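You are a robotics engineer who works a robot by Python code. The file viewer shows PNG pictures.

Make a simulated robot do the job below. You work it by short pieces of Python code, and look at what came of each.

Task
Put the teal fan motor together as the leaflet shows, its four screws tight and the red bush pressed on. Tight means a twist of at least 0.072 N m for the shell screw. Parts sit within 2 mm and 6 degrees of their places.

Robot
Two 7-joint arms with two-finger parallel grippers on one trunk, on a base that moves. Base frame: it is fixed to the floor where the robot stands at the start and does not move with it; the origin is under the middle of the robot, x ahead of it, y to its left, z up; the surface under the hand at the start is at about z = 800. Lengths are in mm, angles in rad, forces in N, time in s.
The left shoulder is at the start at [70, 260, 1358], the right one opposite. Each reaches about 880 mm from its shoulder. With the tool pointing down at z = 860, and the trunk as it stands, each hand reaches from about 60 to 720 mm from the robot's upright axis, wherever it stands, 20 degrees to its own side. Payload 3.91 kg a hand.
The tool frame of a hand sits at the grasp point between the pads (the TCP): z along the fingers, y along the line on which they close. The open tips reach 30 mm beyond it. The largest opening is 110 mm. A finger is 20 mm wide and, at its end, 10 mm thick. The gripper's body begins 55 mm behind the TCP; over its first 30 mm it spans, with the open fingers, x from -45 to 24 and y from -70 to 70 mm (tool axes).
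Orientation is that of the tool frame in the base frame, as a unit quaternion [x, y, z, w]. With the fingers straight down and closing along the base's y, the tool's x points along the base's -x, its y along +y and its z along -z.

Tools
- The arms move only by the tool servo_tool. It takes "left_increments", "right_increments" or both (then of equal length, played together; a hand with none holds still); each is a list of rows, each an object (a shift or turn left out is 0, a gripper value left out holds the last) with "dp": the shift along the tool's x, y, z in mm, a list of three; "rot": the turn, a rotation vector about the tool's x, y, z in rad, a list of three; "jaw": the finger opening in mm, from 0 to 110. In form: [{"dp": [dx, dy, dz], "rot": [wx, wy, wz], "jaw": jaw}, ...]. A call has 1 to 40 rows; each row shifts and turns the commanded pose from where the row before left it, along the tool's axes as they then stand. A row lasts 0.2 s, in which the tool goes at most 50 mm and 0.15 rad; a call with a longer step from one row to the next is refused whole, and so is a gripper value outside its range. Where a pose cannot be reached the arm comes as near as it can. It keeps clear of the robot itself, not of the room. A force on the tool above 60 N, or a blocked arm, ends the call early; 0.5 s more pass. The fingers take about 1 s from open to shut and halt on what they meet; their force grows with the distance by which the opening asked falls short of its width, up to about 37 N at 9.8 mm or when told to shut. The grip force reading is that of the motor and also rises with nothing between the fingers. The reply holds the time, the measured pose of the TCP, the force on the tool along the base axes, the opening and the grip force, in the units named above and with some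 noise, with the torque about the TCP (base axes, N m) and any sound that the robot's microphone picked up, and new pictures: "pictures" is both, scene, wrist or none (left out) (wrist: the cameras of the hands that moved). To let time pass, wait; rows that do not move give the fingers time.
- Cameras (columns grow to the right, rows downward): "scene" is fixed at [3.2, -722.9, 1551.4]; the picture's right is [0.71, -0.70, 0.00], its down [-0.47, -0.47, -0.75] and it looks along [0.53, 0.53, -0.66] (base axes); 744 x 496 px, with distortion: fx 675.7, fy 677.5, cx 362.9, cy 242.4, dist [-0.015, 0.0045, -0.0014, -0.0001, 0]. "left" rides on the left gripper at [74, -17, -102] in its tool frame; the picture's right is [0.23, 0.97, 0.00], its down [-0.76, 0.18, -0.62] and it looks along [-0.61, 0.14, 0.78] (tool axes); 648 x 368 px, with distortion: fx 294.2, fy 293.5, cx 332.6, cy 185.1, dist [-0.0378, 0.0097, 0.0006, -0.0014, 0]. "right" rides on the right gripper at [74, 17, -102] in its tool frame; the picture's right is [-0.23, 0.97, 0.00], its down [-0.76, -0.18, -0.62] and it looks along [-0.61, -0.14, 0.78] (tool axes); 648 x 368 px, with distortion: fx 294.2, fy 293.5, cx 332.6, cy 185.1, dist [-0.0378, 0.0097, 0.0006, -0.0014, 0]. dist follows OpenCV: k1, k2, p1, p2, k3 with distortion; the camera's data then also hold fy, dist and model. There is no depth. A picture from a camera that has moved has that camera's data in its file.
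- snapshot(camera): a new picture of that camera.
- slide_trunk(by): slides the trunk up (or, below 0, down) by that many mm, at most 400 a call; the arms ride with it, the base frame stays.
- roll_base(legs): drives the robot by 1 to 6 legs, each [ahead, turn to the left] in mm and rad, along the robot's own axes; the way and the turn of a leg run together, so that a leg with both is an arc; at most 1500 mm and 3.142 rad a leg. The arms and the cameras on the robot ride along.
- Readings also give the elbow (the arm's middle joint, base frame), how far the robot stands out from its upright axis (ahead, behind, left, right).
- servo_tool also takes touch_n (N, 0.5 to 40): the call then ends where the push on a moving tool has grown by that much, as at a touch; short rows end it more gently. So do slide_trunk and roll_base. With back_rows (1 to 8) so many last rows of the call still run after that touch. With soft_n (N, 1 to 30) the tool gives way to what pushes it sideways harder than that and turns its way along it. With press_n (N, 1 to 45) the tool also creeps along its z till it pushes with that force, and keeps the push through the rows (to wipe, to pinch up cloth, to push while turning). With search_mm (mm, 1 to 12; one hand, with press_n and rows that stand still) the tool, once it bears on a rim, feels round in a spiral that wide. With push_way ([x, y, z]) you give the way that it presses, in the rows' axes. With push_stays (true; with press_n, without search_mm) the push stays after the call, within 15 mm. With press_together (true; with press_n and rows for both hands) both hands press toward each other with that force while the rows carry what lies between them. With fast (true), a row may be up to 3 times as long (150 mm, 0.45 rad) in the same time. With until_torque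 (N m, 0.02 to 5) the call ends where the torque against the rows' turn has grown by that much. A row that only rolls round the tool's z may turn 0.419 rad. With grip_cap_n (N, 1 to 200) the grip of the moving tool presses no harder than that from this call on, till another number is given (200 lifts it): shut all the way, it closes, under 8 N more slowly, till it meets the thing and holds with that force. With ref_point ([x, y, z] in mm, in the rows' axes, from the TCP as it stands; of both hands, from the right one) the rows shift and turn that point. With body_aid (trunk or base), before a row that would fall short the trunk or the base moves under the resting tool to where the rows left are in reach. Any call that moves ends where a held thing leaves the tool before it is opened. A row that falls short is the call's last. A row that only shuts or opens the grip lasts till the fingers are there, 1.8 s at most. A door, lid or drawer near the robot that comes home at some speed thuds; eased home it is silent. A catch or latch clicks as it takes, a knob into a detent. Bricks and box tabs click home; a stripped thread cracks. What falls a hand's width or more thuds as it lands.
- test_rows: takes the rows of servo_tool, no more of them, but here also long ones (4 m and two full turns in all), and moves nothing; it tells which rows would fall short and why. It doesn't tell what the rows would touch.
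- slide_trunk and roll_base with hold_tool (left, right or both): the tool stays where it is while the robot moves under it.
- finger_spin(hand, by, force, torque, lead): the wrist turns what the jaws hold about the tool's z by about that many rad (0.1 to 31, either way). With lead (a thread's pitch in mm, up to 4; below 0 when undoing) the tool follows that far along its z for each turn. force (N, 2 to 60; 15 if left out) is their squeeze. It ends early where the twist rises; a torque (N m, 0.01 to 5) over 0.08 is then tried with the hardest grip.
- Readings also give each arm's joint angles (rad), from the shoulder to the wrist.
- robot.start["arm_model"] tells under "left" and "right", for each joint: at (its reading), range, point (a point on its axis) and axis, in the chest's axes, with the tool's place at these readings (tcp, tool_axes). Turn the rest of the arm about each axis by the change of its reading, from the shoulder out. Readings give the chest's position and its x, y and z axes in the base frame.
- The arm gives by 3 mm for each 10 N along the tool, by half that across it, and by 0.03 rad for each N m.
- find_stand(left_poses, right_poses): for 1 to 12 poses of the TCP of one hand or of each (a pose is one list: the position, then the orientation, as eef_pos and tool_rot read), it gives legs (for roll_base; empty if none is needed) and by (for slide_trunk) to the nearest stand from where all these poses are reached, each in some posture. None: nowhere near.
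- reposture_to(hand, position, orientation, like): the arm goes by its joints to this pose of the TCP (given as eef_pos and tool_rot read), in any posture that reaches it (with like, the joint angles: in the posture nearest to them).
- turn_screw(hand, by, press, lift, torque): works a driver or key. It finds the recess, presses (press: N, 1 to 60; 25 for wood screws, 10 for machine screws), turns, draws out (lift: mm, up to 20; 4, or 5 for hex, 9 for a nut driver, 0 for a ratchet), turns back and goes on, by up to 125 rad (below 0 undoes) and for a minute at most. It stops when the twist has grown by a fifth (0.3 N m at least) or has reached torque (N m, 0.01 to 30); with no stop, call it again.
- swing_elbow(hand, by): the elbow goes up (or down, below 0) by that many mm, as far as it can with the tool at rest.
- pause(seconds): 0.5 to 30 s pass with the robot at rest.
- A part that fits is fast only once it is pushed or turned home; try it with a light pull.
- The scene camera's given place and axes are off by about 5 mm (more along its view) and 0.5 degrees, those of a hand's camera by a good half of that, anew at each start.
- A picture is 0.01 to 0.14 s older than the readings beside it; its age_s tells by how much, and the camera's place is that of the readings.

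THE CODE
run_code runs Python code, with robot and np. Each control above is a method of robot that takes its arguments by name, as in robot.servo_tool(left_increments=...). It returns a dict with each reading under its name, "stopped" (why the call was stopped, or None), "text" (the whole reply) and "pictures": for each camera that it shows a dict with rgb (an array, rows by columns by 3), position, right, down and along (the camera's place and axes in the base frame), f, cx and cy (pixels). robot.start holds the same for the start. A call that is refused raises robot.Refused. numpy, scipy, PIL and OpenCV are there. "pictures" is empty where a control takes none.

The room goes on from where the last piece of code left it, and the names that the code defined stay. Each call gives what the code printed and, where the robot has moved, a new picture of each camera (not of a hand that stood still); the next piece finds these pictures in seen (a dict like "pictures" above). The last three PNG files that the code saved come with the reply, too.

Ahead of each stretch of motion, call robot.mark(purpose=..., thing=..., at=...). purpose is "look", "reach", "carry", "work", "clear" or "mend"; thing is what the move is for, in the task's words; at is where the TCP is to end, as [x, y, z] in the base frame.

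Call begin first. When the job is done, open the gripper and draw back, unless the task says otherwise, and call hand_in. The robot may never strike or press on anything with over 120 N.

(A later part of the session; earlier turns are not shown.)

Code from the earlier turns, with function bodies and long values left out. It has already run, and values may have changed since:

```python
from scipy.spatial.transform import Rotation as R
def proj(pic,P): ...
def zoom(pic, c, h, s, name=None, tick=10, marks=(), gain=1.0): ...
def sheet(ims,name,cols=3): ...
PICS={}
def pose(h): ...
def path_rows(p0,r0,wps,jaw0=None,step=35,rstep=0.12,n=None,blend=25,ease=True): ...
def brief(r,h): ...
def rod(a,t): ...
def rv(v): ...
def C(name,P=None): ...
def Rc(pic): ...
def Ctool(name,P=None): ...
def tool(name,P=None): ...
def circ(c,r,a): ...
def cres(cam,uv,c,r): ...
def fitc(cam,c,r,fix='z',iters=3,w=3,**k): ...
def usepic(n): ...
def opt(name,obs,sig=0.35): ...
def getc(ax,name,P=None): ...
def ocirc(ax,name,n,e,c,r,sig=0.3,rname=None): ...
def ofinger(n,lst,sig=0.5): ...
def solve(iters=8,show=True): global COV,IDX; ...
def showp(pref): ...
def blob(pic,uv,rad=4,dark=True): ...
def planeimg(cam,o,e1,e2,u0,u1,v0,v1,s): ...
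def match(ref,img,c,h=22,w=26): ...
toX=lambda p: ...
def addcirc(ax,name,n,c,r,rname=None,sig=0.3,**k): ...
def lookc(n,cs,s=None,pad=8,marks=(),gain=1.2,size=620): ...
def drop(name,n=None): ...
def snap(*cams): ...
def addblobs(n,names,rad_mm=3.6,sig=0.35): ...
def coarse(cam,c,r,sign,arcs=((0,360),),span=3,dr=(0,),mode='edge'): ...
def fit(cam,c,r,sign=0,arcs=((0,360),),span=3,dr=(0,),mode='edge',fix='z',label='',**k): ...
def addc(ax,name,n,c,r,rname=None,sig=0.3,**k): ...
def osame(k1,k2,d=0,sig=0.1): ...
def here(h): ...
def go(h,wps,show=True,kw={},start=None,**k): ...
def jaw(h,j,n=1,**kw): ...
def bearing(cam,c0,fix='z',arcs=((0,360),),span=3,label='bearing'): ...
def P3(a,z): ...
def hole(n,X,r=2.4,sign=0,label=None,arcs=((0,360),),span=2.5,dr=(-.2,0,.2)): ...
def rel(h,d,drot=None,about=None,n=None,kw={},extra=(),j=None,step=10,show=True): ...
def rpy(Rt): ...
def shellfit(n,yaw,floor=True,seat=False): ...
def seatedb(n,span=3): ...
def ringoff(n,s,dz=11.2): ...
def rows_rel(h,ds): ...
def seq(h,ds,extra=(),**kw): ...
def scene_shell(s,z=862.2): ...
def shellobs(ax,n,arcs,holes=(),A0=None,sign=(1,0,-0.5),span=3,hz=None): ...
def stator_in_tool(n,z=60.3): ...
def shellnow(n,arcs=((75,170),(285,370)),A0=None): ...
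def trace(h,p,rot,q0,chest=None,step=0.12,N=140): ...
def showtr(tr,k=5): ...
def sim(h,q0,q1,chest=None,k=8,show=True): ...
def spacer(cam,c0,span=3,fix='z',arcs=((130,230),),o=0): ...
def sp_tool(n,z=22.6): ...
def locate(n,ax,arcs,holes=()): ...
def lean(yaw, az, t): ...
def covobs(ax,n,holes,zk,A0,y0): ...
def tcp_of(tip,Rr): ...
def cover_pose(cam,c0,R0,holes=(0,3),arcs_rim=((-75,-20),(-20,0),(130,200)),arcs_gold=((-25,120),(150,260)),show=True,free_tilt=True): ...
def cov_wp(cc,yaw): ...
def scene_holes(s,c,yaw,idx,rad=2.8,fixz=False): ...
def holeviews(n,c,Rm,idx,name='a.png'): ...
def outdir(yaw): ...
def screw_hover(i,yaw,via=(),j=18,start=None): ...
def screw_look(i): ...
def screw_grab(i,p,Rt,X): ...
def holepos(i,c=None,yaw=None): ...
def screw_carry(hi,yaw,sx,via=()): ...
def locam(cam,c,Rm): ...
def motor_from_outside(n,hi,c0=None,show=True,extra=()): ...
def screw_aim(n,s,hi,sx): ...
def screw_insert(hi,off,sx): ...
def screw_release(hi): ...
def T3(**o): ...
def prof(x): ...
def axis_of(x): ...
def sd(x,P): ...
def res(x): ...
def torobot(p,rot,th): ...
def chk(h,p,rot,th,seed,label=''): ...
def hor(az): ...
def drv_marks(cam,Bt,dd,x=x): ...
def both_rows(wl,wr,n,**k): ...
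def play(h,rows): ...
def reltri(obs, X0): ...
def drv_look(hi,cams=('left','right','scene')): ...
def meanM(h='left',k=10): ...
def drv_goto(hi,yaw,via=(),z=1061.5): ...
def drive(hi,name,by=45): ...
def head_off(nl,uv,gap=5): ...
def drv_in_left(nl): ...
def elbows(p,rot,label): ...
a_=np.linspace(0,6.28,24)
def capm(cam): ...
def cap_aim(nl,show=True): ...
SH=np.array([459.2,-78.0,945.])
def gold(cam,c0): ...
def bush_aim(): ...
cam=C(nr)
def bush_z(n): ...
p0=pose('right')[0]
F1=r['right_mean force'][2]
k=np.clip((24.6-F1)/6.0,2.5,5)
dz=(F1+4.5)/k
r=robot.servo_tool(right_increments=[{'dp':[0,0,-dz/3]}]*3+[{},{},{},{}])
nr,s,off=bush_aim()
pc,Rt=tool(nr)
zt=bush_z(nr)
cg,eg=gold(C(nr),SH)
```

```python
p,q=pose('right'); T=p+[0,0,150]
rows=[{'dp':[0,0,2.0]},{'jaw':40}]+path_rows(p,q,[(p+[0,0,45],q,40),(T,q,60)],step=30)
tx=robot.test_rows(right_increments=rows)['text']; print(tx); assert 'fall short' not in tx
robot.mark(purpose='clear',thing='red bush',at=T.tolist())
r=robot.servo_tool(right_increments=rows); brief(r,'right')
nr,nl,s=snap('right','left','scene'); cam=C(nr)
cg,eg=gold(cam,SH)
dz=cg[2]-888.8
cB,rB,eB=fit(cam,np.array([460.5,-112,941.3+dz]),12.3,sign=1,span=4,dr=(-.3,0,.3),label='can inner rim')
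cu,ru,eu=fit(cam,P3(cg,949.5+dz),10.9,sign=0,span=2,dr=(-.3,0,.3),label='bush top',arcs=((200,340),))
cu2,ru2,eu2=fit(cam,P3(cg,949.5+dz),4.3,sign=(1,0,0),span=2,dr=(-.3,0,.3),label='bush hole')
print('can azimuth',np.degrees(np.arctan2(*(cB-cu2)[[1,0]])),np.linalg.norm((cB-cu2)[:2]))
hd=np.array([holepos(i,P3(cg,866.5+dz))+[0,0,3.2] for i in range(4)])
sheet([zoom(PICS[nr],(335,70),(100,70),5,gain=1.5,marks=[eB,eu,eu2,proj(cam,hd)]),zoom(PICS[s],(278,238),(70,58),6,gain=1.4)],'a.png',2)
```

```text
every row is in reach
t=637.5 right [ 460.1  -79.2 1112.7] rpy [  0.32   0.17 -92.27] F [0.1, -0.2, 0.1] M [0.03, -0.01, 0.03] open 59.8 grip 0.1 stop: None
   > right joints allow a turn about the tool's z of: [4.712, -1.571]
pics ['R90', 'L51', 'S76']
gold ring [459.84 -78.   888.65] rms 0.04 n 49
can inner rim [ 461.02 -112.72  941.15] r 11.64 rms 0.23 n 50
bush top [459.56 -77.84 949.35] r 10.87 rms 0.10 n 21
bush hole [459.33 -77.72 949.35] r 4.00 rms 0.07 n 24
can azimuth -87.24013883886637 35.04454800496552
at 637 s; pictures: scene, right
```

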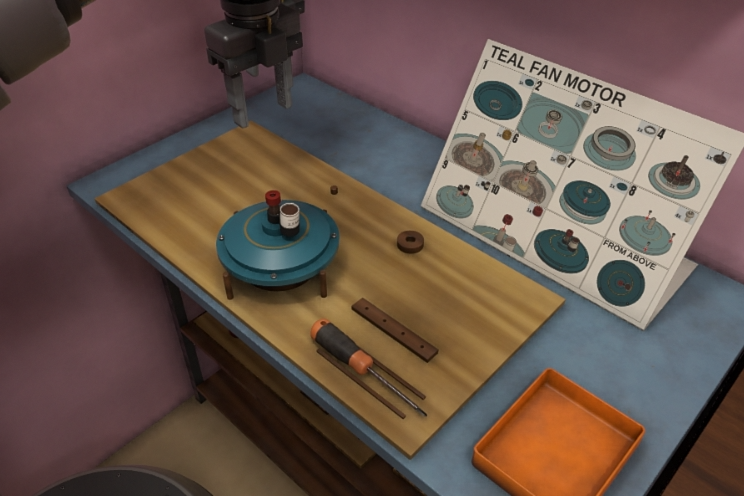

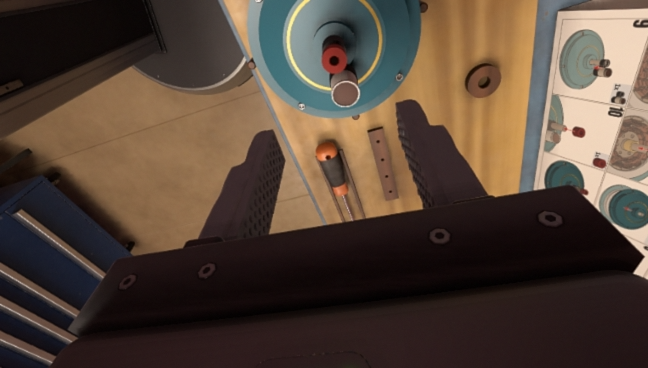

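View /workdir/runs/start0/a.png

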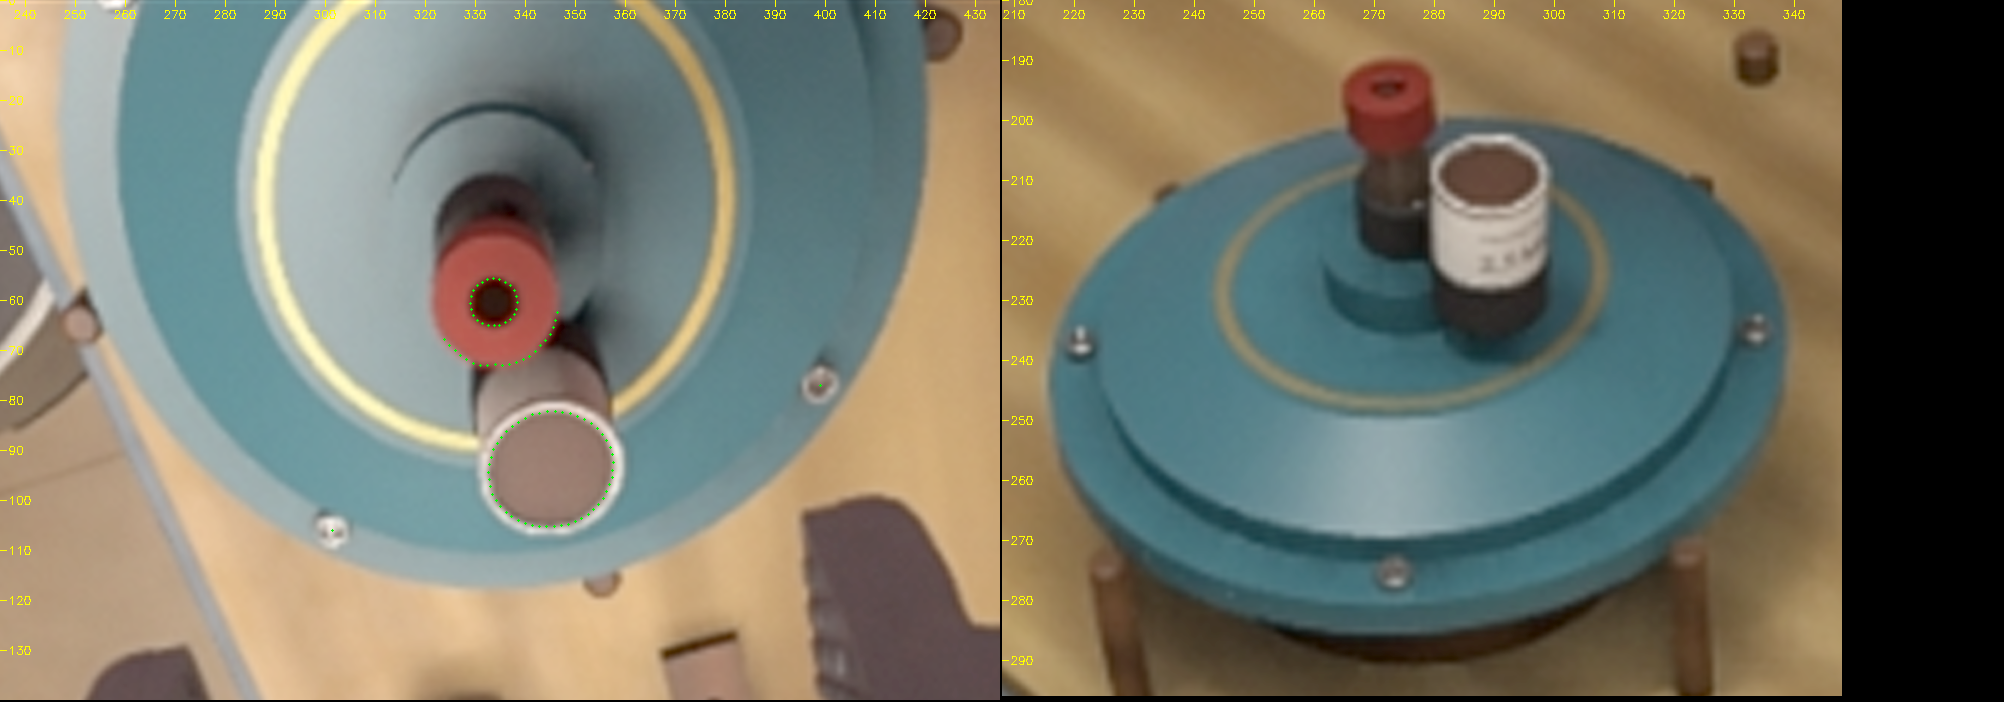

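```python
acc=[]
for i in range(6):
    r=robot.snapshot(camera='scene'); acc.append(r['pictures']['scene']['rgb'].astype(float))
av=np.mean(acc,0).round().astype(np.uint8); cs_=C('S76')
ax=np.array([459.6,-77.9]); u=np.array([np.cos(np.radians(-87.5)),np.sin(np.radians(-87.5)),0]); w=np.cross([0,0,1.],u)
def capmodel(tilt,dr=0.,dzz=0.):
    piv=P3(ax,901.4)+22.2*u; Rm=R.from_rotvec(np.radians(tilt)*w); out=[]
    for (rad,h,r_) in ((32.2,41,13.7),(32.2,0,14.3),(0,15,11.5),(0,0,11.5)):
        P=circ(P3(ax,901.4)+rad*u+[0,0,h],r_,a_); out.append(piv+Rm.apply(P-piv)+dr*u+[0,0,dzz])
    return np.vstack(out)
ims=[zoom(av,(280,216),(26,28),11,gain=1.7,tick=5,marks=[proj(cs_,capmodel(t)),proj(cs_,circ(P3(ax,901.4),22.2,a_))]) for t in (0,4)]+[zoom(PICS['S71'],(280,216),(26,28),11,gain=1.7,tick=5,marks=[proj(cs_,capmodel(3))])]
sheet(ims,'b.png',3)
sheet([zoom(PICS['R90'],(338,70),(36,46),9,gain=1.8,marks=[proj(C('R90'),capmodel(t))]) for t in (0,4)],'c.png',2)
```

```text
at 637 s; pictures: b.png, c.png
```

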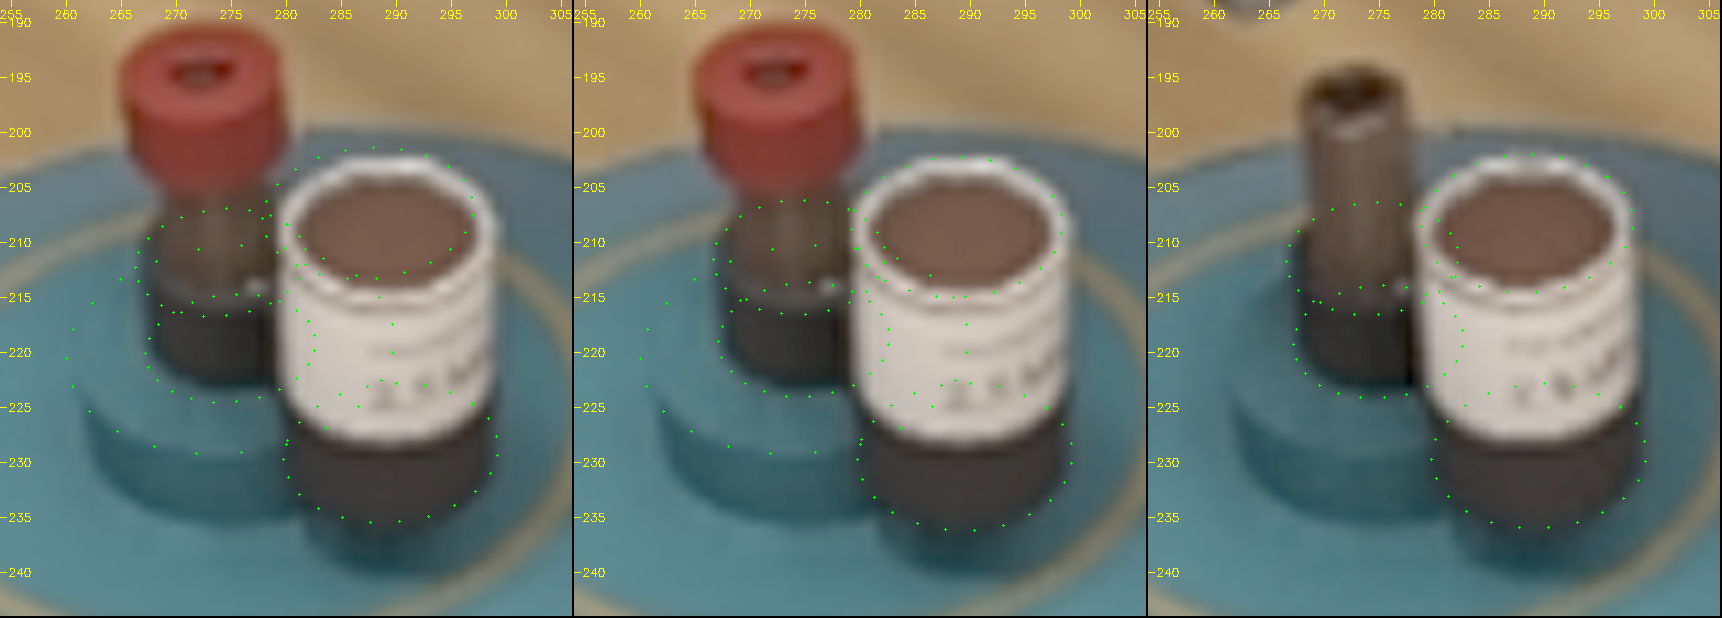

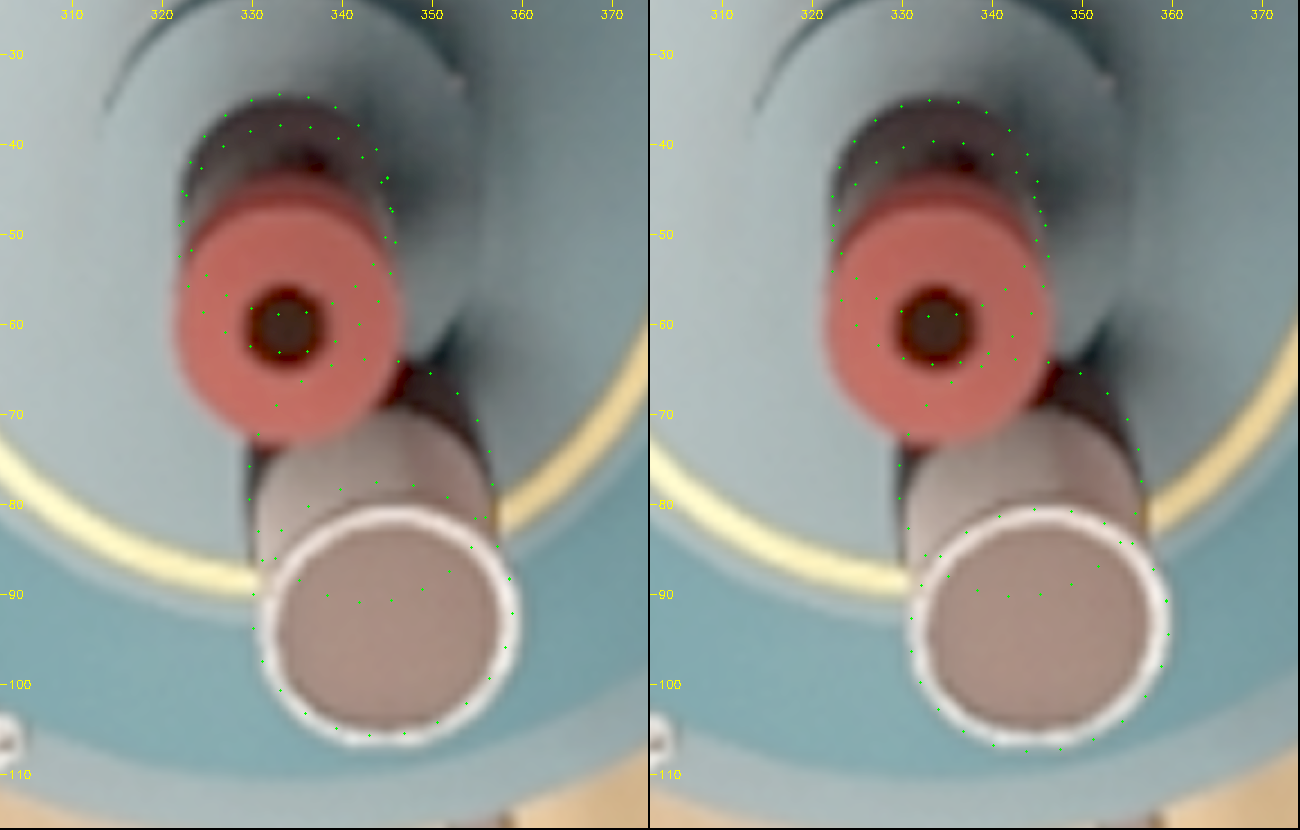

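Request:
hand_in()

```text
Handed in.
```

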